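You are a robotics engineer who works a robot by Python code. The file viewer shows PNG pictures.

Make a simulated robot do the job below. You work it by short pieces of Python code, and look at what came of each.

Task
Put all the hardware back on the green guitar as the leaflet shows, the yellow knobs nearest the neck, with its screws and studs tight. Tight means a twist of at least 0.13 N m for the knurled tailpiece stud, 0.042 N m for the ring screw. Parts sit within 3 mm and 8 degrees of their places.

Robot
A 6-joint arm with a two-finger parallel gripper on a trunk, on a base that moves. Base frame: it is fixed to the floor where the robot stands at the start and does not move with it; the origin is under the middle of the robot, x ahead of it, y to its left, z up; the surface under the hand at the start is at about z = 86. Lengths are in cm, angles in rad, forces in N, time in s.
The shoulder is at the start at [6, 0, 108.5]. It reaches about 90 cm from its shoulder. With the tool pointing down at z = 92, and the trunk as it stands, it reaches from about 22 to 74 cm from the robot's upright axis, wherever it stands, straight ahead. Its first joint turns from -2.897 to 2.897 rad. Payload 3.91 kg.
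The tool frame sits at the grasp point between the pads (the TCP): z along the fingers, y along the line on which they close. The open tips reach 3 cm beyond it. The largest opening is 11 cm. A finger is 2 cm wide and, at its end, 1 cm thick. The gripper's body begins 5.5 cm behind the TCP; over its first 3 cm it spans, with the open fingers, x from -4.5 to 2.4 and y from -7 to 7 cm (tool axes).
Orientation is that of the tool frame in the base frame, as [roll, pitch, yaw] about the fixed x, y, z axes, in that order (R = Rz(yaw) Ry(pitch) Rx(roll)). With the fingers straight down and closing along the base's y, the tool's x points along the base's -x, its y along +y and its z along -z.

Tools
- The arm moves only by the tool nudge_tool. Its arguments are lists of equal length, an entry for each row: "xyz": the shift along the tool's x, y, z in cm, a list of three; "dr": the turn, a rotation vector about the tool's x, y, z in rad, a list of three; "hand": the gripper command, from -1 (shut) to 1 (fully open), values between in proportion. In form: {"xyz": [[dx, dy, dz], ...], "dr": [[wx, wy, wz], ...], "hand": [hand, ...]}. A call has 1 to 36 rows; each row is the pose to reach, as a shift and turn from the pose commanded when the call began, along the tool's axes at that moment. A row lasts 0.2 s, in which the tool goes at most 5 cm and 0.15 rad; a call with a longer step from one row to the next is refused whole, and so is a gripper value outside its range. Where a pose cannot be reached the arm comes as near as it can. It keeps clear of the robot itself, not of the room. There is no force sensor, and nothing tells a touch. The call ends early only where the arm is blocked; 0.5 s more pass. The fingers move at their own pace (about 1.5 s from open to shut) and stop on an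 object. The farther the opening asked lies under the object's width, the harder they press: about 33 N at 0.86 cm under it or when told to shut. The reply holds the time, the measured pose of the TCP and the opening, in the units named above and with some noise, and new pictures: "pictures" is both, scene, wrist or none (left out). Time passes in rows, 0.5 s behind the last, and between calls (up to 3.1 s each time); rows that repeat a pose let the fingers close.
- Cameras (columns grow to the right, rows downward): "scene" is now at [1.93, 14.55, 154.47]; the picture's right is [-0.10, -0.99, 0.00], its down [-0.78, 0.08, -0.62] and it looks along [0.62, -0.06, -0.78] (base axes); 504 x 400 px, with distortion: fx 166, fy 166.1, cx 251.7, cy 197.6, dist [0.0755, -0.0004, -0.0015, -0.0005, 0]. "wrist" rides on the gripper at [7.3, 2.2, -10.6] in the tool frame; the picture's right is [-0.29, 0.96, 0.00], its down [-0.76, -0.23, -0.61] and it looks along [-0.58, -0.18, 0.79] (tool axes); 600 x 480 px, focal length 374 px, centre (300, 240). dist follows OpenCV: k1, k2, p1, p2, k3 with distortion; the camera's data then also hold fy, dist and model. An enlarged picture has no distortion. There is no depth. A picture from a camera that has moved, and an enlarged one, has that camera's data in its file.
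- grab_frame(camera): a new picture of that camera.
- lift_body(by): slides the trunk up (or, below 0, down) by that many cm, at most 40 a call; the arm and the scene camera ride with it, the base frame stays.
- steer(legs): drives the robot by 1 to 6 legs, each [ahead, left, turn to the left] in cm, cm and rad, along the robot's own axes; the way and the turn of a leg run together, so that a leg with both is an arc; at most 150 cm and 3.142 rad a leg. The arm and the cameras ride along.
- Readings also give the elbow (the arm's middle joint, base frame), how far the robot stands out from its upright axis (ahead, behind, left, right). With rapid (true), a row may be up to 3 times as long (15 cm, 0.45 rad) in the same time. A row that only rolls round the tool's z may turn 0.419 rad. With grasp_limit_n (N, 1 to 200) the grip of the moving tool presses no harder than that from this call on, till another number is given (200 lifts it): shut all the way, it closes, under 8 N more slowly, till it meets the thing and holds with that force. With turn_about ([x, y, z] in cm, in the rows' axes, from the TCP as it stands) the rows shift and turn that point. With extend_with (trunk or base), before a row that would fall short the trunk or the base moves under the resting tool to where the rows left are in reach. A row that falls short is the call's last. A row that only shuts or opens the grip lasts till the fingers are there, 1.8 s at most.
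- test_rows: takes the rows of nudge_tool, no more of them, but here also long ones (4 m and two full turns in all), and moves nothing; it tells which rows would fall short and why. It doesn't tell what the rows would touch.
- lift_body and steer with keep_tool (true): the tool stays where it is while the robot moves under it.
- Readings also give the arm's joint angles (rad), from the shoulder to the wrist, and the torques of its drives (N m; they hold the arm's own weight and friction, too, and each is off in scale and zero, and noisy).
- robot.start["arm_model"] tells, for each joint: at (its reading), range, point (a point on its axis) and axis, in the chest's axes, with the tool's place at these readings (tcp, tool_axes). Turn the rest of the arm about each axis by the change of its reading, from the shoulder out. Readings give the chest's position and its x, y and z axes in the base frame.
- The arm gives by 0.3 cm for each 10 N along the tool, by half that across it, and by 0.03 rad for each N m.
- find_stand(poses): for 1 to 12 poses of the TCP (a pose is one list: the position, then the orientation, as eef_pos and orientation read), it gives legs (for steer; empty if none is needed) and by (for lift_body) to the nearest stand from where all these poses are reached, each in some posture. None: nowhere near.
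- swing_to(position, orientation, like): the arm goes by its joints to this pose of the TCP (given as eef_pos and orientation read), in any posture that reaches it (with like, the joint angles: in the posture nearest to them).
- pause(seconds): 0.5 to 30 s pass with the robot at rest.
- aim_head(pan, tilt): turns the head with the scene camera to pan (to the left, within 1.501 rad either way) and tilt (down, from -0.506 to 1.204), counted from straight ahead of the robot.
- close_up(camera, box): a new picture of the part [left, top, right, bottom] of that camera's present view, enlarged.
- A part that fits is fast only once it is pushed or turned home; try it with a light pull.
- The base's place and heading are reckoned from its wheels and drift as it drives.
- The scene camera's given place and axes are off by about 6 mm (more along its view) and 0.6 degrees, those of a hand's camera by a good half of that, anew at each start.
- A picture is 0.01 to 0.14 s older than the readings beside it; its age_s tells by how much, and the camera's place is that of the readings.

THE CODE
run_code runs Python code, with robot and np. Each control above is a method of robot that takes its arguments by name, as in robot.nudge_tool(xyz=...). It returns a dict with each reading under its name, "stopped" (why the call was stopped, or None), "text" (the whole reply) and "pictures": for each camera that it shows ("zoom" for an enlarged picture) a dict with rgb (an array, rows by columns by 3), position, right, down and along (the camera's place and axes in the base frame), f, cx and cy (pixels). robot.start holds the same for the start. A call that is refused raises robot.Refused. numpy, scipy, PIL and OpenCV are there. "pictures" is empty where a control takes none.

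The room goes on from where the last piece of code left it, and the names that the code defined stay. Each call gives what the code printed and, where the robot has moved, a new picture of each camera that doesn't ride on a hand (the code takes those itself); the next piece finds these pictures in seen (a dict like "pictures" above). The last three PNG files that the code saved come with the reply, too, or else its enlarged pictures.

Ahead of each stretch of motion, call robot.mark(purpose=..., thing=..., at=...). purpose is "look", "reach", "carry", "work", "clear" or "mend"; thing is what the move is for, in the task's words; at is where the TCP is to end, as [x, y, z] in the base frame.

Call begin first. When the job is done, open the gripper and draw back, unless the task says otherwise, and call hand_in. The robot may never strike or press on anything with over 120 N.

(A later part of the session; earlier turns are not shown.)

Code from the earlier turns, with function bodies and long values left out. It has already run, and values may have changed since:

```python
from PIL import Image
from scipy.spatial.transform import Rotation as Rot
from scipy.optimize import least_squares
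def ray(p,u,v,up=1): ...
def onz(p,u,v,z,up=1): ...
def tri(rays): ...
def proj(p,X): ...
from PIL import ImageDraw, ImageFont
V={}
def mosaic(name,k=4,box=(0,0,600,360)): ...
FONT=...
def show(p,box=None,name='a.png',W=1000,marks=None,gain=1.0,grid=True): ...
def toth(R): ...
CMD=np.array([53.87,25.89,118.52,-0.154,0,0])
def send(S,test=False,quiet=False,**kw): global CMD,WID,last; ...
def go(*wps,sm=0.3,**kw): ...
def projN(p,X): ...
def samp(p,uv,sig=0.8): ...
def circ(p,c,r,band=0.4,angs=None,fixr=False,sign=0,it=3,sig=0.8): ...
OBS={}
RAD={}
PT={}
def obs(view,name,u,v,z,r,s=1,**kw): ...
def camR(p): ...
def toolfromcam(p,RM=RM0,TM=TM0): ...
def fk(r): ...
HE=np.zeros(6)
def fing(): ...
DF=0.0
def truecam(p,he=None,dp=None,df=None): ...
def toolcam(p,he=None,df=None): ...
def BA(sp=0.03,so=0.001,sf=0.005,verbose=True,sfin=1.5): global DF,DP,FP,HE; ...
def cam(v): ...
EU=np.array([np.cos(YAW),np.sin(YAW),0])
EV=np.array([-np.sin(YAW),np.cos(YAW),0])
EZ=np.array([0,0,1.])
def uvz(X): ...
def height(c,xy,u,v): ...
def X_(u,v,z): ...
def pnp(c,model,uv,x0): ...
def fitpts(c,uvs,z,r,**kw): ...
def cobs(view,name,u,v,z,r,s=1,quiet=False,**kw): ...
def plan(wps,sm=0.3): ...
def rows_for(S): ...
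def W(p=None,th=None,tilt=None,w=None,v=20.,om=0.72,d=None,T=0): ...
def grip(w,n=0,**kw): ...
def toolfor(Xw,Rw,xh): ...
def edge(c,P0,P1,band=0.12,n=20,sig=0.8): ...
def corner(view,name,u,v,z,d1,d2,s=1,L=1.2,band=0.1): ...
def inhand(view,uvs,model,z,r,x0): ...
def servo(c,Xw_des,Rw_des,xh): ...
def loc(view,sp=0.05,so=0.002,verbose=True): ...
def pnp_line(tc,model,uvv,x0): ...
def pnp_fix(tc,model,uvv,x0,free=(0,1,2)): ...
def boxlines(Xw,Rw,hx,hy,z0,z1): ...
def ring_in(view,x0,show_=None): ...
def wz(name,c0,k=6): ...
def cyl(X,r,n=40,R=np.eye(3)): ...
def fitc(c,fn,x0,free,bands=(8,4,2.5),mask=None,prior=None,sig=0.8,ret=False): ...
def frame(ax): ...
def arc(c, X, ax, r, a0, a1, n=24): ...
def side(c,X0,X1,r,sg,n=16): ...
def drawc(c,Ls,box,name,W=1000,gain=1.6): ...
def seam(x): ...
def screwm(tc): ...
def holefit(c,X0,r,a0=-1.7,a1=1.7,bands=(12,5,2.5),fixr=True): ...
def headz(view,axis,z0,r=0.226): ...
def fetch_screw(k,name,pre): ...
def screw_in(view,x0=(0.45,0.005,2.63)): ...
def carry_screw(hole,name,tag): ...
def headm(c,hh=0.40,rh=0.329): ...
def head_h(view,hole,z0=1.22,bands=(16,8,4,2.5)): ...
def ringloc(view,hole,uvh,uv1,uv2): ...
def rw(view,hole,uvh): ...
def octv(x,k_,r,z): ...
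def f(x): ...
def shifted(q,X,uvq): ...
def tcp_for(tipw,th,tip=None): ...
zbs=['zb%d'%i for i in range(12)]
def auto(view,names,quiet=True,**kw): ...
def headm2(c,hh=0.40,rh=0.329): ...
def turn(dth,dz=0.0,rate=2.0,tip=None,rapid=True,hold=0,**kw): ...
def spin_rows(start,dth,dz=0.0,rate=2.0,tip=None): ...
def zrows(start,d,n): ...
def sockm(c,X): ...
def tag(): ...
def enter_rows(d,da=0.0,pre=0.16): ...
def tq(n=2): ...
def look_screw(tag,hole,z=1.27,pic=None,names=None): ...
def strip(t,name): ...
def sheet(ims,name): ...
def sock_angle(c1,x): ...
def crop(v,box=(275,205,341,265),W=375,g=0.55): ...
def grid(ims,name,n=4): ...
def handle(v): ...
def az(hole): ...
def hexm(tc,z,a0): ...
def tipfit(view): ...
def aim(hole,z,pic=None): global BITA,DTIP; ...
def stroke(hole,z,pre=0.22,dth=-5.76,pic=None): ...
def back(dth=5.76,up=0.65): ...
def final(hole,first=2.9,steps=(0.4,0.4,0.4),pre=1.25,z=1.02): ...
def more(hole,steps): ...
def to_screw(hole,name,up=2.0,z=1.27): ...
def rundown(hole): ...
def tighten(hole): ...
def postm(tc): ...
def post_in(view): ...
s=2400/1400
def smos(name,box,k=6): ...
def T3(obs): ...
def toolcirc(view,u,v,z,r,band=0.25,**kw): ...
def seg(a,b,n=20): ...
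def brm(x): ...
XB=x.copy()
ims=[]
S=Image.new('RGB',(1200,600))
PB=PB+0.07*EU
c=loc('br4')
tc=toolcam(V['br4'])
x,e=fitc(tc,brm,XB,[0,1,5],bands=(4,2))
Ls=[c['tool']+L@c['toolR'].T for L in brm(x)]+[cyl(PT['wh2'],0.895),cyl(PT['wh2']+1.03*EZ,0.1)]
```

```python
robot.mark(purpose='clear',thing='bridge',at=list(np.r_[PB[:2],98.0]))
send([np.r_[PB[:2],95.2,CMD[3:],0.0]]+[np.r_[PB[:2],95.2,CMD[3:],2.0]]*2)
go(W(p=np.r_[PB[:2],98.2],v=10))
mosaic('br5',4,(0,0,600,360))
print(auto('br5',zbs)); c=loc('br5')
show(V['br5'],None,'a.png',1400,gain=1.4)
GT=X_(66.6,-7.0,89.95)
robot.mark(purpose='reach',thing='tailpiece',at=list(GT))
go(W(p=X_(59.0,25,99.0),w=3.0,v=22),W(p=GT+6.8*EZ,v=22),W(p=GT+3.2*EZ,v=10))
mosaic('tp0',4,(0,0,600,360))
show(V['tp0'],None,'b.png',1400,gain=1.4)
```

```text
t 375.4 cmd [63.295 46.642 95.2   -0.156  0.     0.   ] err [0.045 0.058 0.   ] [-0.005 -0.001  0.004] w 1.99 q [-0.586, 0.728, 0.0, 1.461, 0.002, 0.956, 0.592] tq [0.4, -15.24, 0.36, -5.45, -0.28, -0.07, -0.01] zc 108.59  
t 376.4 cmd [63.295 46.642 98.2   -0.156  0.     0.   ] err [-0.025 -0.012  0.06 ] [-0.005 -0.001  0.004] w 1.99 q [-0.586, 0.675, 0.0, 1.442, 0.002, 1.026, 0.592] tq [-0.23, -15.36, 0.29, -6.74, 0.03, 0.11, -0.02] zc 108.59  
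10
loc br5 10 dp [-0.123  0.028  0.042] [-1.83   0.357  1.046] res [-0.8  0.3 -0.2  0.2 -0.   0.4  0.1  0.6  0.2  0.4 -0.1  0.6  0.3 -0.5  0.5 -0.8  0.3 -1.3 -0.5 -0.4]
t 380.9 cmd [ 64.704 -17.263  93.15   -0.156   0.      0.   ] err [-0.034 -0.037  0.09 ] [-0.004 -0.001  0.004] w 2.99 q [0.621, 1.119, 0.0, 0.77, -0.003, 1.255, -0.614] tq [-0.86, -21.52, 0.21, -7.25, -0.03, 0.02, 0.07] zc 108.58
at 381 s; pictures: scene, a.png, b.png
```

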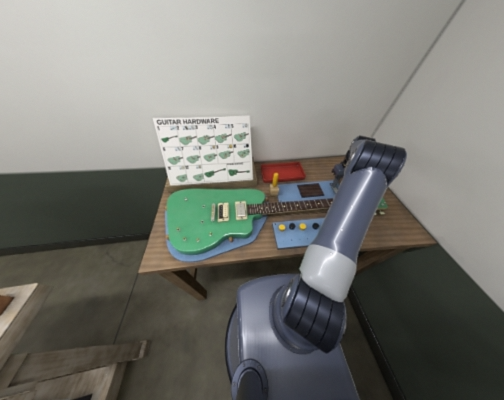

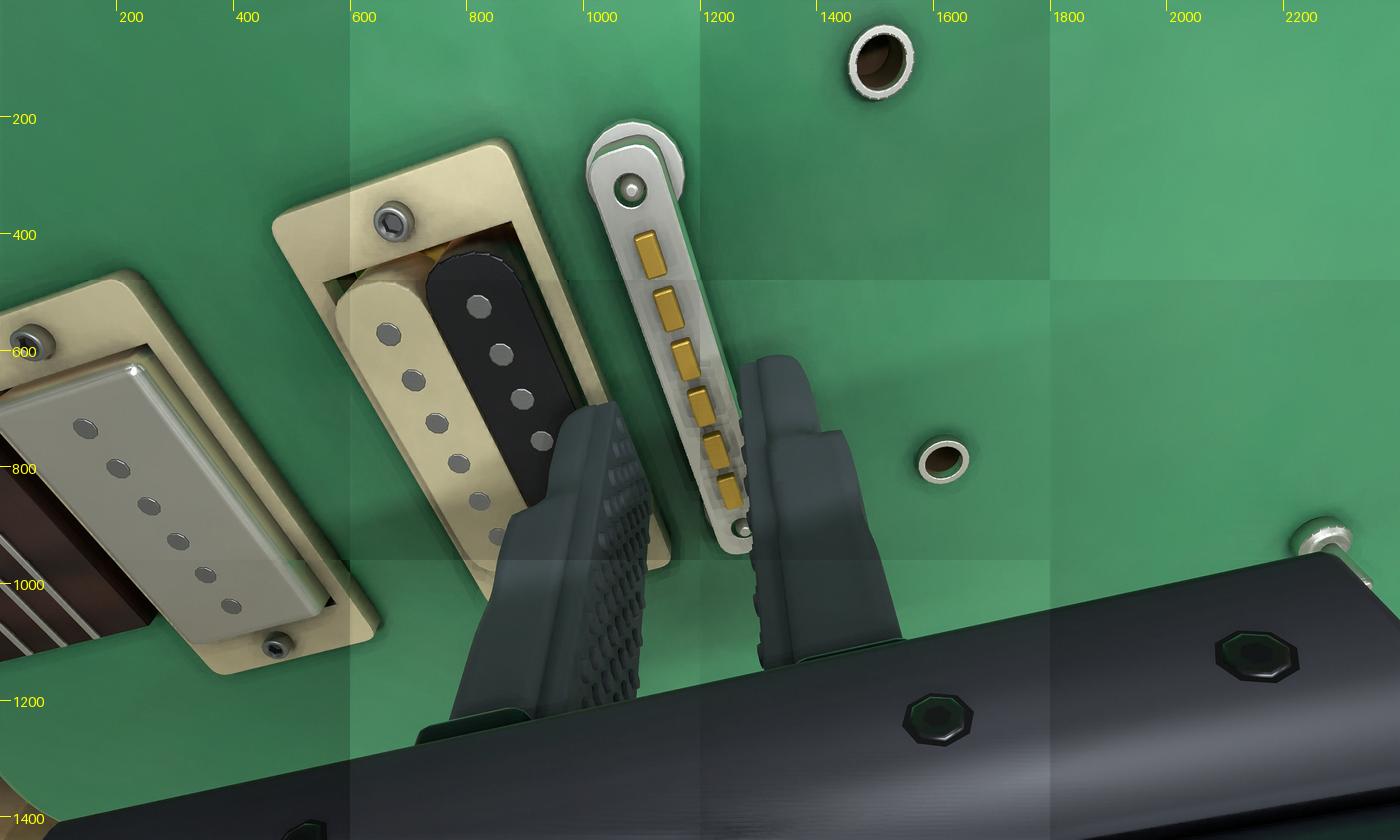

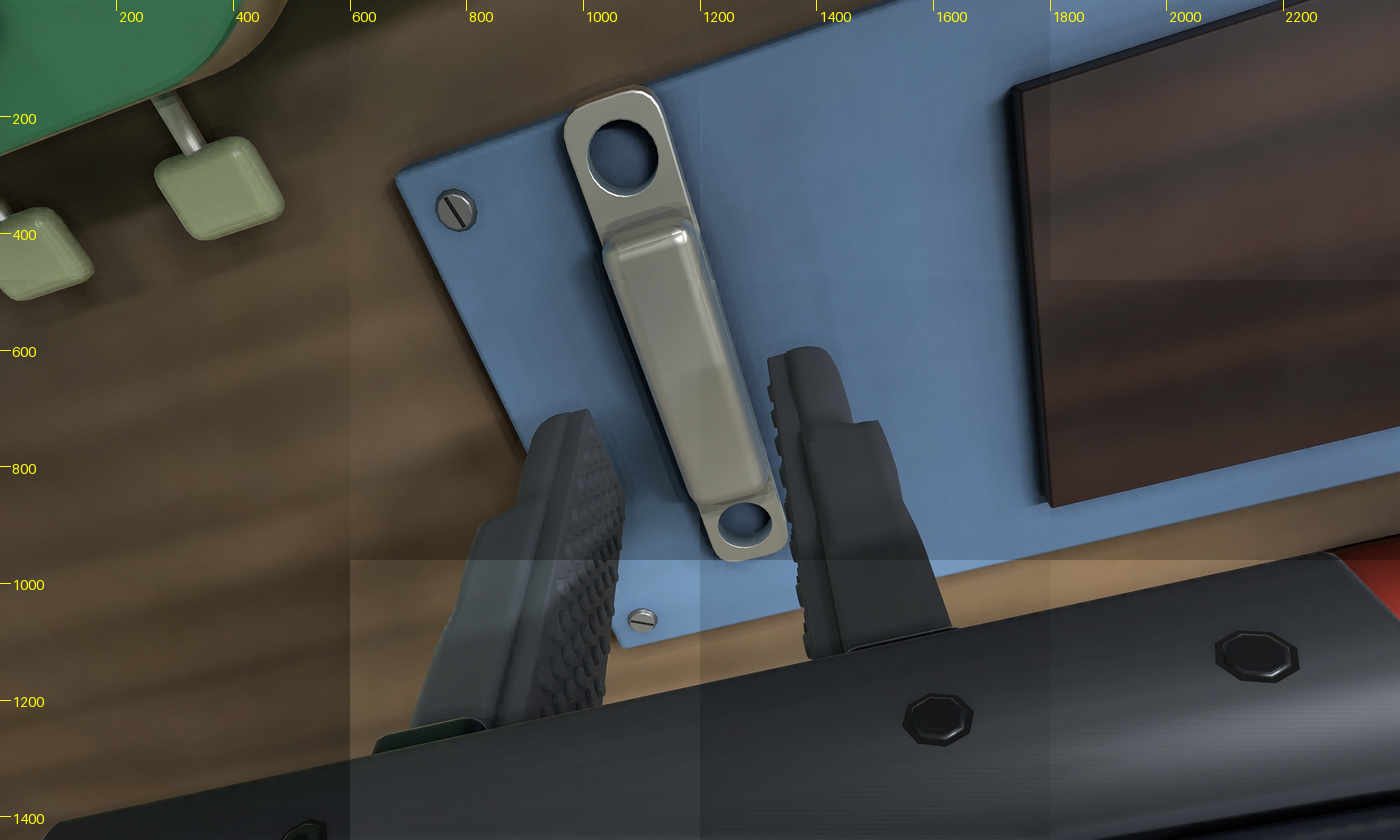

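```python
PT['bu1']=X_(59.27,60.4,91.95); PT['bu2']=X_(51.1,60.4,91.95); RAD['bu1']=RAD['bu2']=0.555
for k in ('ph1','ph1b','pc1','ph2','ph2b','pc2','br3','br4','br5'):
    c=cam(k); H_,W_=np.asarray(c['rgb']).shape[:2]
    for n in ('bu1','bu2'):
        u=proj(c,PT[n])
        if not (70<u[0]<W_-70 and 60<u[1]<min(H_-60,1100)): continue
        try:
            X2,r2,e2=circ(c,PT[n],0.415,band=0.25); X,r,e=circ(c,X2,0.555,band=0.1); X2,r2,e2=circ(c,X,0.415,band=0.1)
            print(k,n,uvz(X),round(r,3),round(e,4),uvz(X2),round(r2,3),round(e2,4))
            if e<0.006: OBS[(k,n)]=proj(c,(X+X2)/2)
        except Exception as ex: print(k,n,ex)
for n in ('bu1','bu2'):
    X,res=T3([(k[0],OBS[k]) for k in OBS if k[1]==n]); print(n,uvz(X),res)
cobs('tp0','th2',623,158,87.25,0.62,s=s,band=0.2); cobs('tp0','th1',744,525,87.25,0.62,s=s,band=0.2)
for nm in ('th2','th1'):
    X,res=T3([(k[0],OBS[k]) for k in OBS if k[1]==nm]); print(nm,uvz(X),res)
print(uvz(cam('tp0')['tool']))
```

```text
ph1 bu1 [59.272 60.408 91.95 ] 0.554 0.0014 [59.271 60.409 91.95 ] 0.415 0.0019
ph1b bu1 [59.257 60.398 91.95 ] 0.553 0.0018 [59.257 60.399 91.95 ] 0.413 0.0011
pc1 bu1 [59.253 60.383 91.95 ] 0.552 0.0011 [59.253 60.385 91.95 ] 0.413 0.0019
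ph2 bu1 [59.197 60.374 91.95 ] 0.555 0.0022 [59.198 60.374 91.95 ] 0.409 0.003
ph2 bu2 [51.069 60.356 91.95 ] 0.549 0.0029 [51.071 60.358 91.95 ] 0.414 0.0023
ph2b bu2 [51.045 60.369 91.95 ] 0.551 0.0015 [51.045 60.37  91.95 ] 0.413 0.0018
pc2 bu1 [59.193 60.389 91.95 ] 0.556 0.0026 [59.194 60.389 91.95 ] 0.41 0.0036
pc2 bu2 [51.057 60.364 91.95 ] 0.549 0.0044 [51.06  60.368 91.95 ] 0.414 0.0019
br3 bu1 [59.204 60.379 91.95 ] 0.554 0.0015 [59.205 60.379 91.95 ] 0.41 0.0024
br3 bu2 [51.073 60.366 91.95 ] 0.536 0.0033 [51.079 60.368 91.95 ] 0.422 0.0058
br4 bu1 [59.212 60.4   91.95 ] 0.555 0.002 [59.212 60.402 91.95 ] 0.411 0.0024
br4 bu2 [51.067 60.39  91.95 ] 0.537 0.0044 [51.077 60.39  91.95 ] 0.419 0.0029
br5 bu1 [59.223 60.381 91.95 ] 0.554 0.002 [59.224 60.382 91.95 ] 0.411 0.0032
br5 bu2 [51.081 60.367 91.95 ] 0.536 0.0024 [51.081 60.369 91.95 ] 0.426 0.0032
bu1 [59.323 60.411 91.807] [array([-2. , -0.6]), array([-1.2, -0.4]), array([0.8, 0.7]), array([ 1.2, -0.6]), array([0.2, 0.2]), array([0.9, 0.5]), array([-1.3,  0. ]), array([0.8, 0.1])]
bu2 [51.093 60.383 91.864] [array([ 1.1, -1.3]), array([-0.,  1.]), array([0.5, 0.1]), array([ 0.3, -0.2]), array([-2.6,  1.1]), array([ 0.2, -0.4])]
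tp0 th2 [62.501 -7.073 87.25 ] 0.622 0.0018
tp0 th1 [70.697 -7.058 87.25 ] 0.622 0.0016
th2 [62.433 -7.075 87.404] [array([ 4.2, -0.3]), array([-0.4,  1.5]), array([-3.6, -3.2])]
th1 [70.568 -7.032 87.416] [array([-0. ,  0.5]), array([-0.1, -1. ])]
[66.55  -7.014 93.145]
at 381 s; pictures: none, as the robot has not moved
```

```python
import time
print(RAD.get('ms2'))
for k in ('br0','tp0'):
    c=cam(k)
    X,r,e=circ(c,PT['ms2'],RAD['ms2'],band=0.5); print(k,uvz(X),r,e)
crop_list=[]
t0=time.time()
HE0=HE.copy(); DF0=DF
BA(0.06,0.0015,0.003,verbose=False); print(time.time()-t0)
for n in ('bu1','bu2','th1','th2','bh1','bh2','h1','h2','zb0','zb11','ms2'): print(n,uvz(PT[n]))
print(HE-HE0,DF-DF0)
for k in ('tp0','br0','br5'): print(k,uvz(cam(k)['tool']),uvz(V[k]['cmd'][:3]))
```

```text
0.35
br0 [ 62.479 -10.563  86.73 ] 0.39023744531405896 0.0032231297461477264
tp0 [ 62.583 -10.495  86.73 ] 0.33959109314989167 0.010203453478574376
cost 140.2 HE [-0.125  0.009  0.01 ] [-4.834  1.803 -4.017] sd [0.024 0.016 0.036] [0.773 0.911 0.71 ] FP [0.979 0.085] df -0.0014 0.0013
F 31 rms 0.28 dp [-0.052 -0.016 -0.042] [-1.379  1.258 -0.505] [('ms1', array([-0.5, -1.9]))]
60.455281019210815
bu1 [59.296 60.391 91.867]
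bu2 [51.101 60.374 91.885]
th1 [70.628 -7.09  87.3  ]
th2 [62.446 -7.107 87.298]
bh1 [71.491 -2.477 87.546]
bh2 [64.086 -2.605 87.562]
h1 [58.919 55.784 91.543]
h2 [51.525 55.786 91.541]
zb0 [57.751 50.432 92.754]
zb11 [52.748 52.334 92.774]
ms2 [ 62.498 -10.522  86.747]
[ 0.023 -0.009 -0.001 -0.    -0.001 -0.   ] 8.201567024224707e-05
tp0 [66.504 -7.052 93.151] [66.6  -7.   93.15]
br0 [67.752 -2.654 92.887] [67.85 -2.5  92.97]
br5 [55.241 55.779 98.116] [55.28 55.91 98.2 ]
at 381 s; pictures: none, as the robot has not moved
```

```python
GT=CMD[:3]+0.03*EU-0.045*EV; GT[2]=89.92
go(W(p=GT+1.6*EZ,th=-0.156,v=6),W(p=GT,v=5))
grip(0.0,1,grasp_limit_n=25)
robot.mark(purpose='carry',thing='tailpiece',at=list(X_(55.3,60.5,94.7)))
go(W(p=GT+3.0*EZ,v=8))
p=mosaic('tp1',4,(150,0,450,360))
show(p,None,'a.png',900,gain=1.4)
```

```text
t 382.2 cmd [ 64.726 -17.312  89.92   -0.156   0.      0.   ] err [-0.086 -0.108 -0.08 ] [-0.005  0.002  0.006] w 2.99 q [0.623, 1.166, 0.0, 0.78, -0.003, 1.199, -0.616] tq [-0.81, -21.75, 0.24, -6.99, -0.01, -0.04, 0.05] zc 108.58  
t 383.4 cmd [ 64.726 -17.312  89.92   -0.156   0.      0.   ] err [-0.076 -0.078 -0.07 ] [-0.006  0.    -0.001] w 1.78 q [0.623, 1.162, 0.0, 0.785, 0.0, 1.194, -0.618] tq [-0.63, -21.63, 0.28, -7.61, 0.02, 0.11, 0.02] zc 108.58  
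t 384.7 cmd [ 64.726 -17.312  92.92   -0.156   0.      0.   ] err [-0.006  0.072  0.12 ] [-0.006  0.001  0.001] w 1.78 q [0.623, 1.121, 0.0, 0.771, -0.002, 1.25, -0.618] tq [-0.32, -21.74, 0.27, -7.94, 0.0, 0.13, -0.03] zc 108.58
at 385 s; pictures: scene, a.png
```

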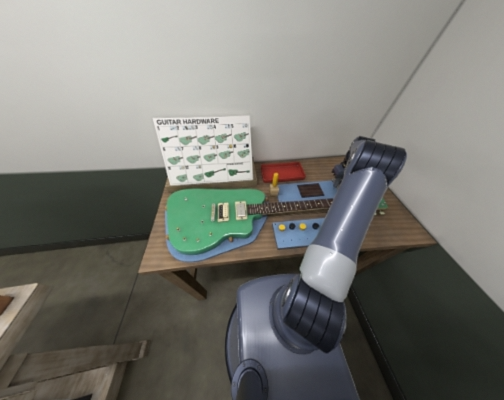

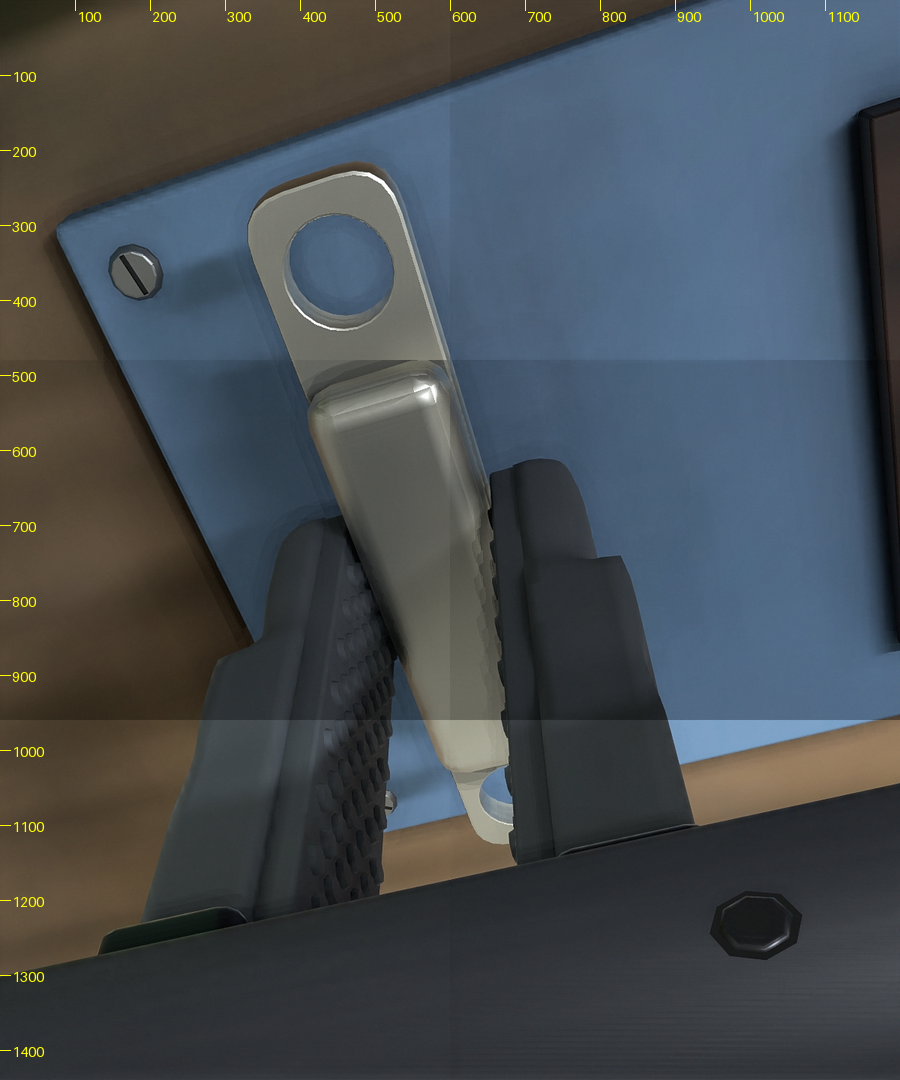

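```python
def tpm(x):
    R=Rot.from_rotvec(x[3:6]).as_matrix(); hw=x[6]; hh=x[7]; r=x[8]
    T=lambda P:np.asarray(P)@R.T+x[:3]
    a=np.linspace(0,2*np.pi,50); a2=np.linspace(np.pi*0.8,np.pi*1.45,14); a3=np.linspace(np.pi*0.98,np.pi*1.8,20)
    return [T(np.c_[4.097+r*np.cos(a),r*np.sin(a),0*a]),T(np.c_[-4.097+r*np.cos(a3),r*np.sin(a3),0*a3]),T(seg([4.4,-hw,0],[3.0,-hw,0],10)),T(seg([4.4,hw,0],[3.0,hw,0],10)),T(seg([-3.6,-hw,0],[-4.4,-hw,0],8)),T(np.c_[4.097+r*np.cos(a2),r*np.sin(a2),0*a2+hh])]
tc=toolcam(V['tp1'])
x,e=fitc(tc,tpm,[0.0,0.0,2.6,0,0,0,0.9,0.5,0.62],[0,1,2,5,6,7,8],bands=(8,5,3,2)); print(x,e); XT=x.copy()
x2,e=fitc(tc,tpm,x,[0,1,2,4,5,7],bands=(3,2)); print(x2,e)
ims=[]
drawc(tc,tpm(x),(300,190,640,530),'a.png',W=800); drawc(tc,tpm(x),(570,980,740,1150),'b.png',W=700)
```

```text
[-0.093  0.015  2.645  0.     0.    -0.001  0.885  0.489  0.625] 0.1592658658434658
[-0.094  0.015  2.647  0.    -0.    -0.001  0.885  0.49   0.625] 0.1586197894496714
at 385 s; pictures: a.png, b.png
```

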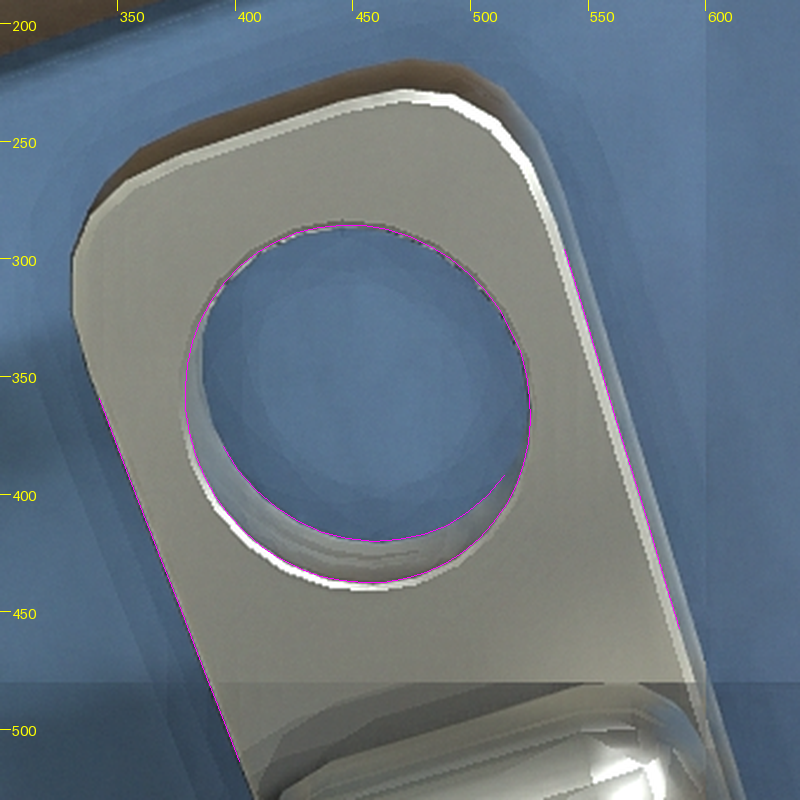

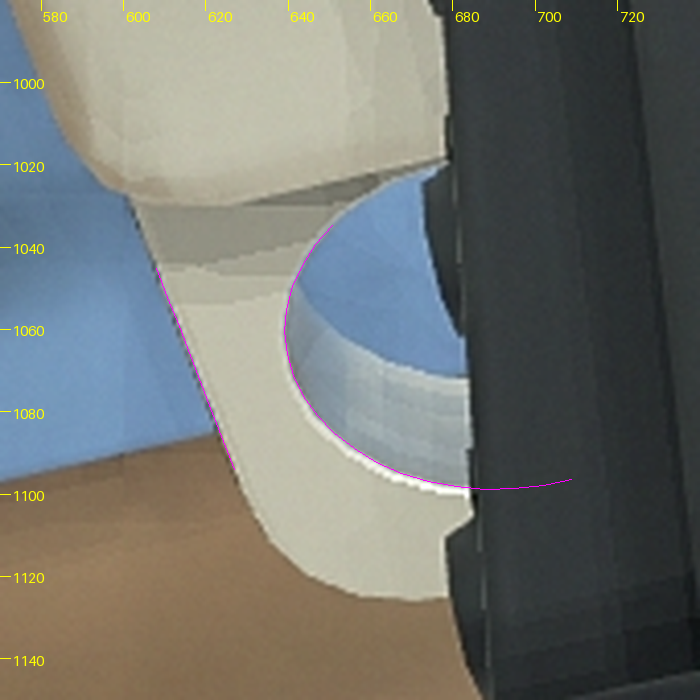

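```python
PTP=X_(55.19,60.49,95.45)
go(W(p=X_(64.5,-2,98.0),v=15),W(p=X_(58.0,25,99.0),v=22),W(p=PTP+3.2*EZ-3*EV,v=22),W(p=PTP+1.6*EZ,v=12),W(p=PTP,v=5))
mosaic('tp2',4,(0,0,600,360))
print(auto('tp2',zbs,quiet=False)); c=loc('tp2'); print(uvz(c['tool']),toth(c['toolR']))
tc=toolcam(V['tp2'])
x,e=fitc(tc,tpm,XT,[0,1,5],bands=(3,2)); print(x,e)
show(V['tp2'],None,'a.png',1400,gain=1.4)
Ls=[c['tool']+L@c['toolR'].T for L in tpm(x)]+[cyl(PT[n],r) for n in ('bu1','bu2') for r in (0.555,0.413)]
drawc(c,Ls,(900,190,1240,530),'b.png',W=800); drawc(c,Ls,(1170,960,1340,1130),'c.png',W=700)
for sg in (1,-1): print(uvz(c['tool']+c['toolR']@(x[:3]+Rot.from_rotvec(x[3:6]).apply([4.097*sg,0,0.49]))))
```

```text
t 389.7 cmd [63.918 51.181 95.45  -0.156  0.     0.   ] err [-0.078 -0.081 -0.09 ] [-0.006 -0.     0.001] w 1.78 q [-0.665, 0.778, 0.0, 1.36, 0.0, 1.004, 0.672] tq [-0.41, -17.41, 0.39, -6.27, 0.13, -0.05, -0.02] zc 108.43  
  zb0 [-0.01   0.072] 0.24 0.0046 
  zb1 [-0.007  0.072] 0.239 0.0046 
  zb2 [-0.005  0.071] 0.239 0.0045 
  zb3 [-0.001  0.075] 0.237 0.0036 
  zb4 [0.005 0.075] 0.238 0.0047 
  zb5 [0.008 0.079] 0.239 0.0043 
  zb6 [-0.003  0.06 ] 0.234 0.0028 
  zb7 [0.004 0.06 ] 0.235 0.003 
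  zb8 [0.003 0.065] 0.234 0.0027 
  zb9 [0.006 0.067] 0.233 0.0032 
  zb10 [0.011 0.069] 0.233 0.0033 
  zb11 [0.014 0.072] 0.233 0.0021 
12
loc tp2 12 dp [-0.043 -0.024  0.035] [-0.911  0.44   1.488] res [-0.1  0.2  0.   0.2  0.3  0.2  0.1  0.2  0.2  0.  -0.1  0.   0.1 -0.1  0.  -0.3 -0.  -0.1 -0.1 -0.  -0.1 -0.2 -0.3 -0.1]
[55.108 60.366 95.301] [-0.161 -0.002  0.   ]
[-0.097  0.014  2.645  0.     0.    -0.001  0.885  0.489  0.625] 0.409384353033174
[51.109 60.385 92.165]
[59.302 60.359 92.166]
at 390 s; pictures: scene, a.png, b.png, c.png
```

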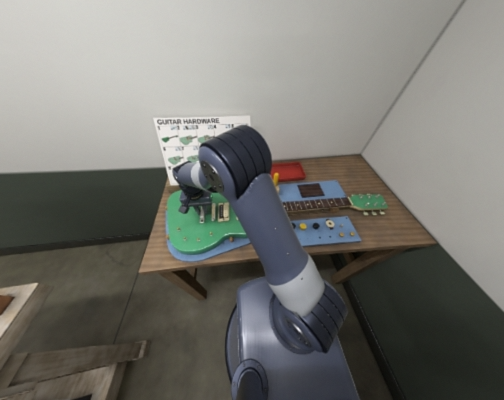

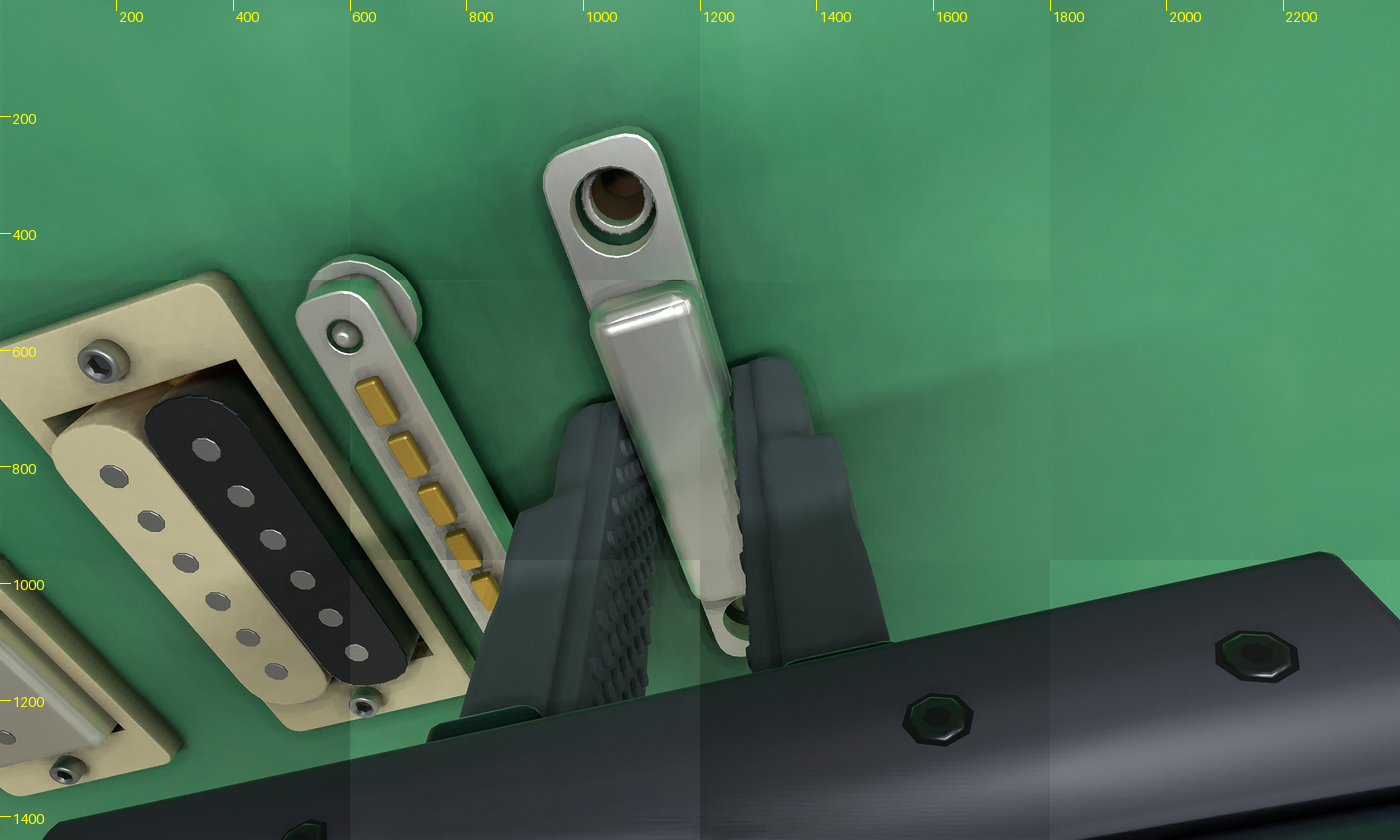

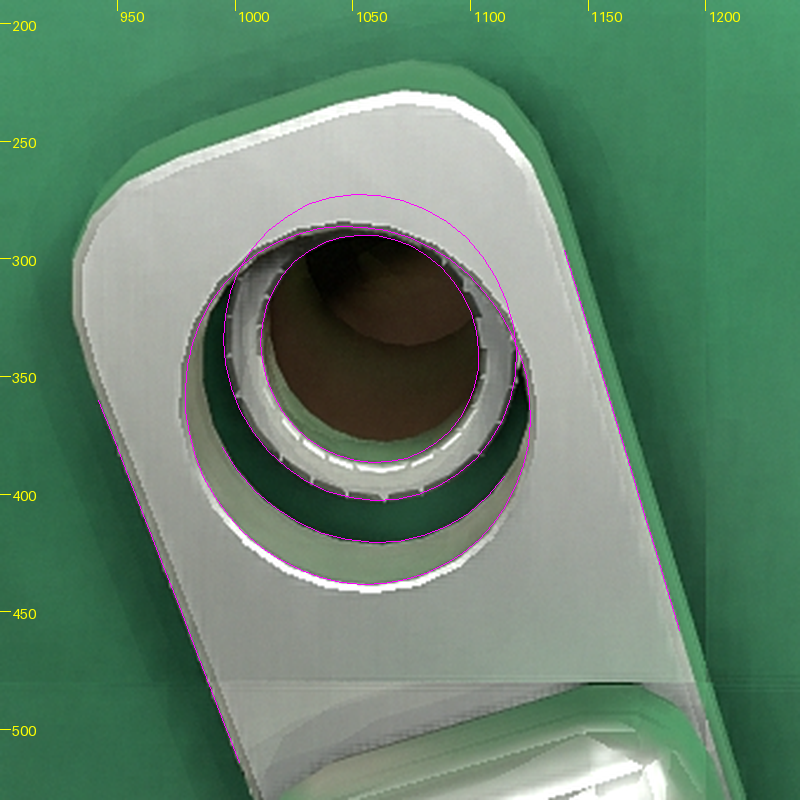

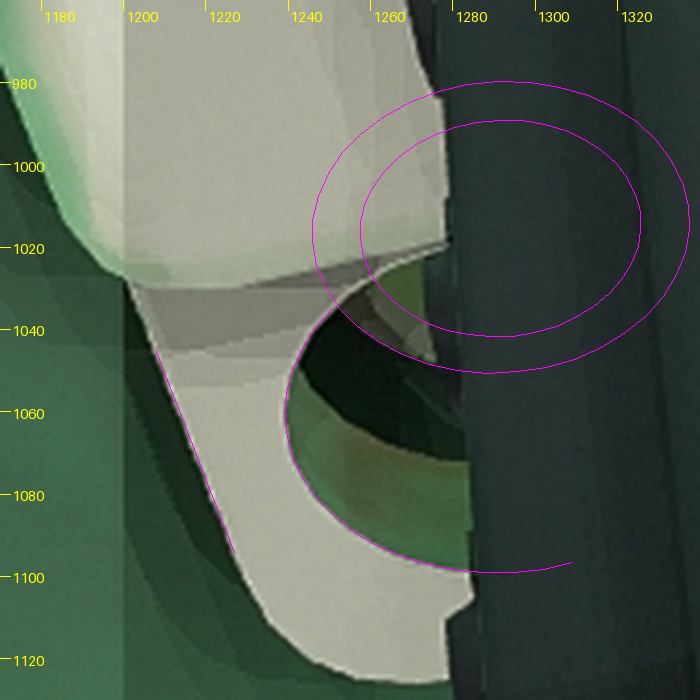

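```python
PTP=PTP+0.01*EV
go(W(p=PTP-0.80*EZ,th=-0.154,v=1.5))
mosaic('tp3',4,(0,0,600,360))
print(auto('tp3',zbs)); c=loc('tp3'); print(uvz(c['tool']),toth(c['toolR']))
tc=toolcam(V['tp3'])
x,e=fitc(tc,tpm,XT,[0,1,5],bands=(3,2)); print(x,e)
Ls=[c['tool']+L@c['toolR'].T for L in tpm(x)]+[cyl(PT[n],r) for n in ('bu1','bu2') for r in (0.555,0.413)]
drawc(c,Ls,(900,190,1240,530),'b.png',W=800); drawc(c,Ls,(1170,960,1340,1130),'c.png',W=700)
for sg in (1,-1): print(uvz(c['tool']+c['toolR']@(x[:3]+Rot.from_rotvec(x[3:6]).apply([4.097*sg,0,0.49]))))
```

```text
t 390.9 cmd [63.92  51.191 94.65  -0.154  0.     0.   ] err [ 0.07  -0.131  0.08 ] [-0.008 -0.     0.001] w 1.78 q [-0.665, 0.789, 0.0, 1.361, 0.0, 0.991, 0.67] tq [-0.01, -15.52, 0.23, -5.89, -0.03, -0.13, 0.03] zc 108.44  
12
loc tp3 12 dp [-0.013  0.063 -0.085] [0.705 0.377 1.148] res [-0.2  0.2 -0.   0.   0.1  0.1  0.1  0.2  0.3  0.  -0.   0.1  0.1 -0.2  0.2 -0.3 -0.  -0.1 -0.1 -0.  -0.1 -0.2 -0.3  0. ]
[55.136 60.359 94.694] [-0.16  -0.001 -0.   ]
[-0.095  0.012  2.645  0.     0.    -0.001  0.885  0.489  0.625] 0.5059492904178161
[51.135 60.379 91.558]
[59.329 60.354 91.56 ]
at 391 s; pictures: scene, b.png, c.png
```

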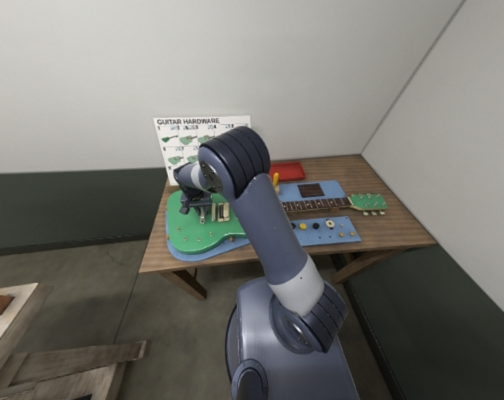

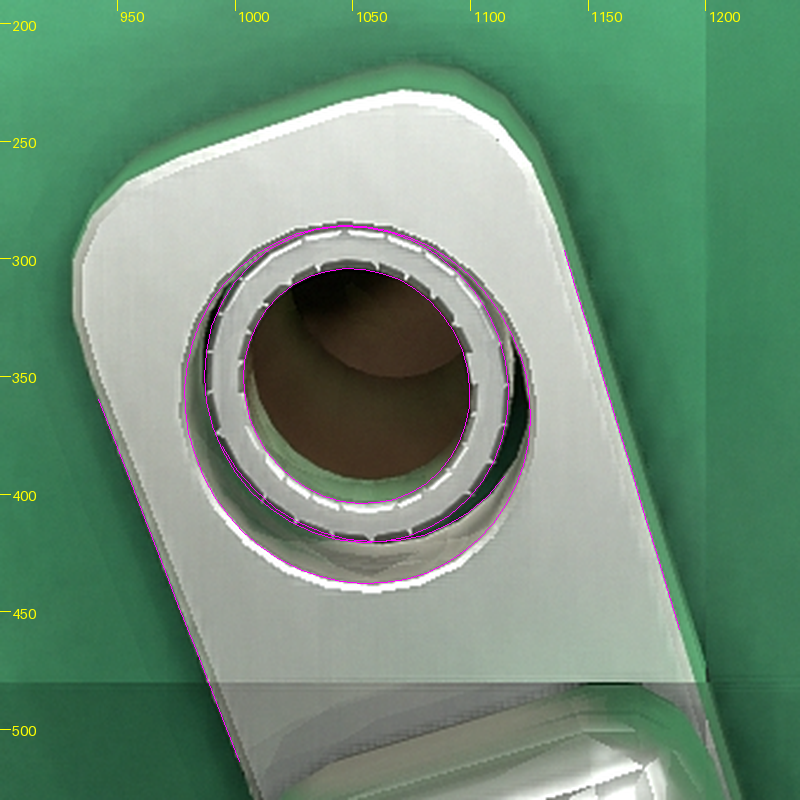

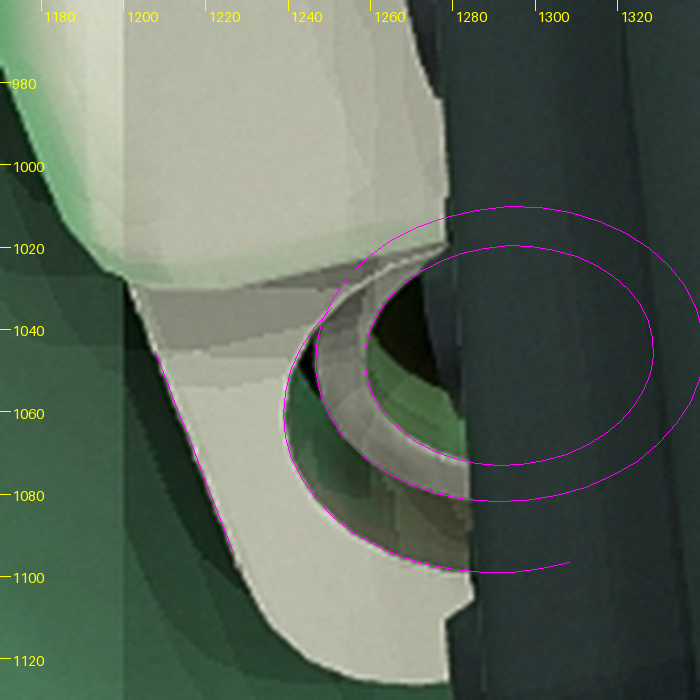

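```python
def views_of(X,minres=25):
    out=[]
    for k,p in V.items():
        try:
            if p['f']<1200 or k.startswith('s') and k not in ('s',) or k.startswith('lf'): continue
            c=cam(k); H_,W_=np.asarray(c['rgb']).shape[:2]
            u=proj(c,X); dd=(X-c['position'])@c['along']
            if dd>3 and 40<u[0]<W_-40 and 40<u[1]<H_-40 and c['f']/dd>minres:
                d=X-c['position']; out.append((k,round(c['f']/dd),round(np.degrees(np.arctan2(np.hypot(d[0],d[1]),-d[2])))))
        except Exception as e: pass
    return out
def sheetX(X,ks,half=1.6,name='a.png',Ls=None,W=400,gain=1.6,cols=4):
    ims=[]
    for k in ks:
        c=cam(k); u=proj(c,X); h=int(half*c['f']/((X-c['position'])@c['along']))
        show(c,(u[0]-h,u[1]-h,u[0]+h,u[1]+h),name,W,gain=gain,marks={i:projN(c,L) for i,L in enumerate(Ls(c) if callable(Ls) else (Ls or []))})
        im=Image.open(name).copy(); ImageDraw.Draw(im).text((W-70,W-22),k,fill=(255,0,0),font=FONT); ims.append(im)
    n=len(ims); S=Image.new('RGB',(W*min(cols,n),W*((n+cols-1)//cols)))
    for i,im in enumerate(ims): S.paste(im,((i%cols)*W,(i//cols)*W))
    S.save(name)
v1=views_of(X_(40.55,2.05,89)); v2=views_of(X_(40.55,-2.45,89)); print(v1); print(v2)
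sheetX(X_(40.55,2.05,88.8),[k for k,_,_ in v1][:8],name='a.png')
sheetX(X_(40.55,-2.45,88.8),[k for k,_,_ in v2][:8],name='b.png')
```

```text
[('po1', 80, 39), ('pg2', 90, 33), ('pg3', 83, 30)]
[('po1', 76, 47), ('pg2', 86, 42), ('pg3', 80, 39)]
at 391 s; pictures: a.png, b.png
```

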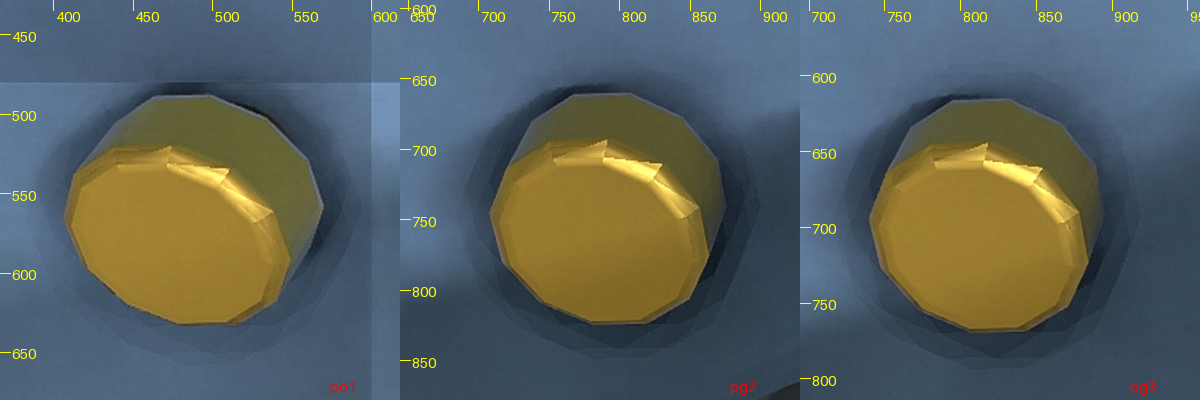

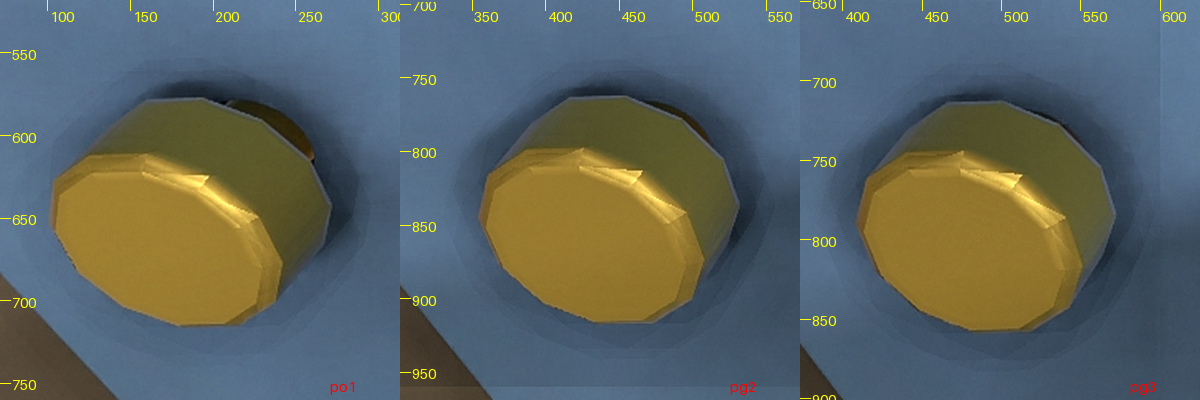

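```python
print([(k,uvz(PT[k]),RAD.get(k)) for k in PT if not k.startswith(('zb','cp','d','f','c'))])
print([k for k in OBS if k[0] in('po1','pg0','pg1','pg2','pg3')])
show(V['pg3'],None,'a.png',1400,gain=1.4)
```

```text
[('black_f', array([70.249, 13.549, 89.368]), 0.24), ('black_n', array([65.246, 13.547, 89.377]), 0.24), ('ms1', array([62.433, 22.681, 86.873]), 0.35), ('r1f', array([71.994,  8.704, 87.944]), 0.25), ('brn', array([64.233, -2.806, 87.199]), 0.24), ('h1', array([58.919, 55.784, 91.543]), 0.42), ('ms2', array([ 62.498, -10.522,  86.747]), 0.35), ('s1', array([59.476, 51.393, 91.539]), 0.22), ('s2', array([50.987, 51.385, 91.535]), 0.22), ('s4', array([50.991, 43.384, 91.517]), 0.22), ('zz0', array([60.117, 11.575, 89.185]), None), ('zz1', array([60.413, 12.525, 89.217]), None), ('zz2', array([60.709, 13.477, 89.249]), None), ('zz3', array([60.992, 14.436, 89.327]), None), ('zz4', array([61.276, 15.39 , 89.394]), None), ('zz5', array([61.566, 16.345, 89.452]), None), ('zz6', array([58.93 , 14.039, 88.935]), None), ('zz7', array([59.203, 14.993, 89.022]), None), ('zz8', array([59.483, 15.947, 89.114]), None), ('zz9', array([59.79 , 16.9  , 89.084]), None), ('h2', array([51.525, 55.786, 91.541]), 0.42), ('r1a', array([72.18 ,  7.863, 88.012]), 0.25), ('r1b', array([63.933,  5.907, 88.013]), 0.25), ('ri1', array([71.981,  5.791, 88.009]), None), ('ri2', array([65.041,  4.145, 88.011]), None), ('ri3', array([64.131,  7.976, 88.018]), None), ('ri4', array([71.07 ,  9.621, 88.019]), None), ('s3', array([59.508, 43.422, 91.455]), 0.22), ('k2', array([45.742, 11.094, 89.414]), 1.2), ('sc4', array([40.56 , 16.051, 89.226]), 0.227), ('y1', array([46.256, 26.059, 89.352]), 1.2), ('y2', array([45.867, 16.901, 89.373]), 1.2), ('sc1', array([40.539, 26.608, 89.458]),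 0.245), ('sc2', array([40.469, 23.181, 89.458]), 0.245), ('sc3', array([40.565, 19.673, 89.458]), 0.245), ('ms3', array([73.082, 22.69 , 86.785]), 0.37), ('pin1', array([40.548, 11.081, 89.86 ]), 0.11), ('pin2', array([40.583,  6.554, 89.805]), 0.11), ('w1', array([40.562, 11.071, 88.839]), 0.88), ('w2', array([40.587,  6.549, 88.794]), 0.88), ('wh1', array([58.905, 55.822, 92.06 ]), 0.895), ('wh2', array([51.519, 55.812, 92.06 ]), 0.895), ('bu1', array([59.296, 60.391, 91.867]), 0.555), ('bu2', array([51.101, 60.374, 91.885]), 0.555), ('bh1', array([71.491, -2.477, 87.546]), 0.28), ('bh2', array([64.086, -2.605, 87.562]), 0.28), ('th1', array([70.628, -7.09 , 87.3  ]), 0.62), ('th2', array([62.446, -7.107, 87.298]), 0.62)]
[('po1', 'w1'), ('po1', 'w2'), ('po1', 'pin1'), ('po1', 'pin2'), ('po1', 'th4')]
at 391 s; pictures: a.png
```

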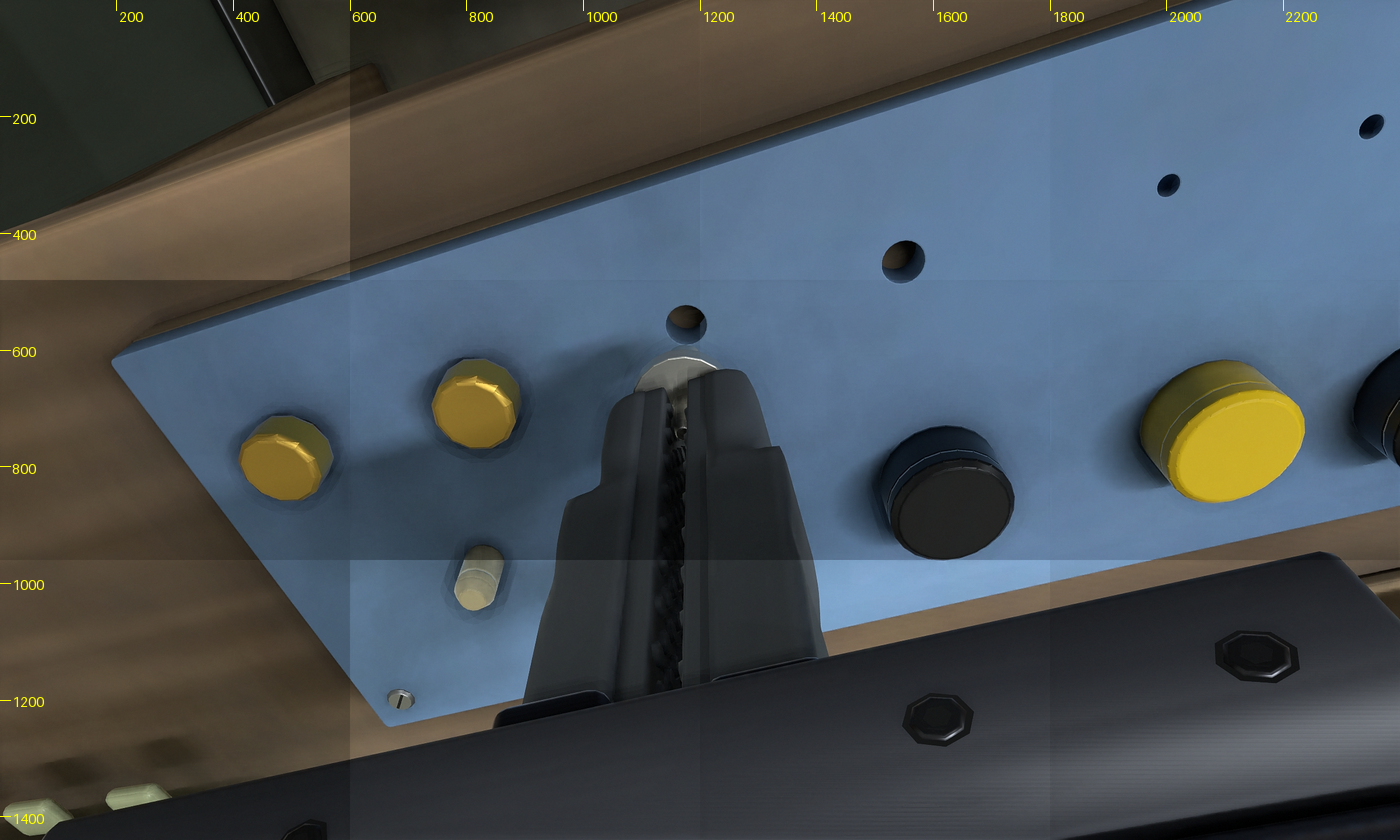

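```python
def LBA(views,free,sp=0.06,so=0.0015,px=0.6,verbose=True):
    names=[n for n in free]
    for n in names:
        if n not in PT: PT[n]=tri([ray(cam(v),*OBS[(v,m)]) for v,m in OBS if m==n])[0]
    keys=[k for k in OBS if k[1] in PT and (k[0] in views or k[1] in names)]
    other={k[0]:cam(k[0]) for k in keys if k[0] not in views}
    def f(x):
        dp=x[:6*len(views)].reshape(-1,6); X=dict(zip(names,x[6*len(views):].reshape(-1,3)))
        cs=dict(other); cs.update({v:truecam(V[v],dp=dp[i]) for i,v in enumerate(views)})
        r=[(proj(cs[v],X.get(n,PT[n]))-OBS[(v,n)])*1497.5/V[v]['f']/px for v,n in keys]
        return np.r_[np.ravel(r),(dp[:,:3]/sp).ravel(),(dp[:,3:]/so).ravel()]
    r=least_squares(f,np.r_[np.ravel([DP.get(v,np.zeros(6)) for v in views]),np.ravel([PT[n] for n in names])],loss='soft_l1',f_scale=2,x_scale='jac')
    for i,v in enumerate(views): DP[v]=r.x[6*i:6*i+6]
    sd=np.sqrt(np.diag(np.linalg.inv(r.jac.T@r.jac)))[6*len(views):].reshape(-1,3)
    for n,X,e in zip(names,r.x[6*len(views):].reshape(-1,3),sd):
        PT[n]=X
        if verbose: print(n,uvz(X),'sd',e)
    res=r.fun[:2*len(keys)].reshape(-1,2)*px
    if verbose: print('rms',np.sqrt((res**2).mean()).round(2),[(k,e.round(1)) for k,e in zip(keys,res) if np.abs(e).max()>1.5],{v:DP[v][:3] for v in views})
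def ngon(X,r,ph,n=12,m=4):
    a=ph+np.arange(n+1)*2*np.pi/n; P=np.c_[np.cos(a),np.sin(a),0*a]*r+X
    return [P[i]+np.linspace(0.2,0.8,m)[:,None]*(P[i+1]-P[i]) for i in range(n)]
def studm(c,up=EZ):
    # x: top centre(3), phase, r, head height, chamfer
    def fn(x):
        X=np.array(x[:3]); d=c['position']-X; d[2]=0; d/=np.linalg.norm(d); out=[]
        for i,(T,B) in enumerate(zip(ngon(X-x[6]*up,x[4],x[3]),ngon(X-x[5]*up,x[4],x[3]))):
            a=x0ph+(i+0.5)*np.pi/6; nn=np.array([np.cos(a),np.sin(a),0])@d
            if nn>0.3: out.append(B)
            elif nn<-0.3: out.append(T)
        return out
    return fn
for k in ('pg2','pg3'):
    for n,r in (('k2',1.2),('y2',1.2)):
        c=cam(k); X,rr,e=circ(c,PT[n],r,band=0.08); print(k,n,uvz(X),rr,e); OBS[(k,n)]=proj(c,X)
cobs('pg2','w2',686,367,88.82,0.89,s=s,band=0.08)
cobs('pg2','mh1',920,281,87.97,0.44,s=s,band=0.2); cobs('pg3','mh1',903,261,87.97,0.44,s=s,band=0.2)
cobs('pg2','th4',1208,199,87.97,0.22,s=s,band=0.3); cobs('pg3','th4',1168,185,87.97,0.22,s=s,band=0.3)
cobs('pg2','ms5',386,734,88.1,0.3,s=s,band=0.3); cobs('pg3','ms5',401,699,88.1,0.3,s=s,band=0.3)
init={'g1':{'po1':(478,578),'pg2':(786,764),'pg3':(812,712)},'g2':{'po1':(170,664),'pg2':(430,862),'pg3':(478,802)}}
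for n in init:
    for k,(u,v) in init[n].items():
        c=cam(k); X=onz(c,u,v,89.6); best=None
        for x0ph in np.arange(0,np.pi/6,0.09):
            x,e=fitc(c,studm(c),[*X,x0ph,0.9,0.85,0.07],[0,1,3,4,5],bands=(6,3,2))
            if best is None or e<best[1]: best=(x,e,x0ph)
        x,e,x0ph=best; print(n,k,uvz(x[:3]),x[3:],e); OBS[(k,n)]=proj(c,x[:3])
LBA(['po1','pg2','pg3'],['g1','g2','mh1','th4','ms5','w2','w1','pin1','pin2','k2','y2'])
```

```text
pg2 k2 [45.836 11.138 89.414] 1.2188635439858464 0.010070002923180318
pg2 y2 [45.873 16.934 89.373] 1.3381838392825665 0.0039090504015451034
pg3 k2 [45.869 11.029 89.414] 1.2222738106832711 0.013898885813261548
pg3 y2 [45.9   16.853 89.373] 1.326624441722742 0.005710828239379524
pg2 w2 [40.601  6.626 88.82 ] 0.888 0.0029
pg2 mh1 [40.571 11.102 87.97 ] 0.421 0.001
pg3 mh1 [40.571 10.959 87.97 ] 0.423 0.0013
pg2 th4 [40.567 16.066 87.97 ] 0.204 0.0009
pg3 th4 [40.564 15.952 87.97 ] 0.205 0.001
pg2 ms5 [48.642 -4.2   88.1  ] 0.387 0.0105
pg3 ms5 [48.69  -4.421 88.1  ] 0.386 0.008
g1 po1 [40.486  2.204 89.6  ] [0.373 0.846 0.852 0.07 ] 0.15892711622112277
Traceback (most recent call last):
  File "code158", line 46, in <module>
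    x,e=fitc(c,studm(c),[*X,x0ph,0.9,0.85,0.07],[0,1,3,4,5],bands=(6,3,2))
        ~~~~^^^^^^^^^^^^^^^^^^^^^^^^^^^^^^^^^^^^^^^^^^^^^^^^^^^^^^^^^^^^^^
  File "code58", line 16, in fitc
    r=least_squares(f,x[free],loss='cauchy',f_scale=0.7,x_scale=0.01); x[free]=r.x
  File "code58", line 14, in f
    r=w*((np.concatenate([projN(c,L) for L in fn(y)])[ok]-E)*N[ok]).sum(1)
          ~~~~~~~~~~~~~~~~~~~~~~~~~~~~~~~~~~~~~~~~~~~^^^^
IndexError: boolean index did not match indexed array along axis 0; size of axis is 40 but size of corresponding boolean axis is 32
at 391 s; pictures: none, as the robot has not moved
```

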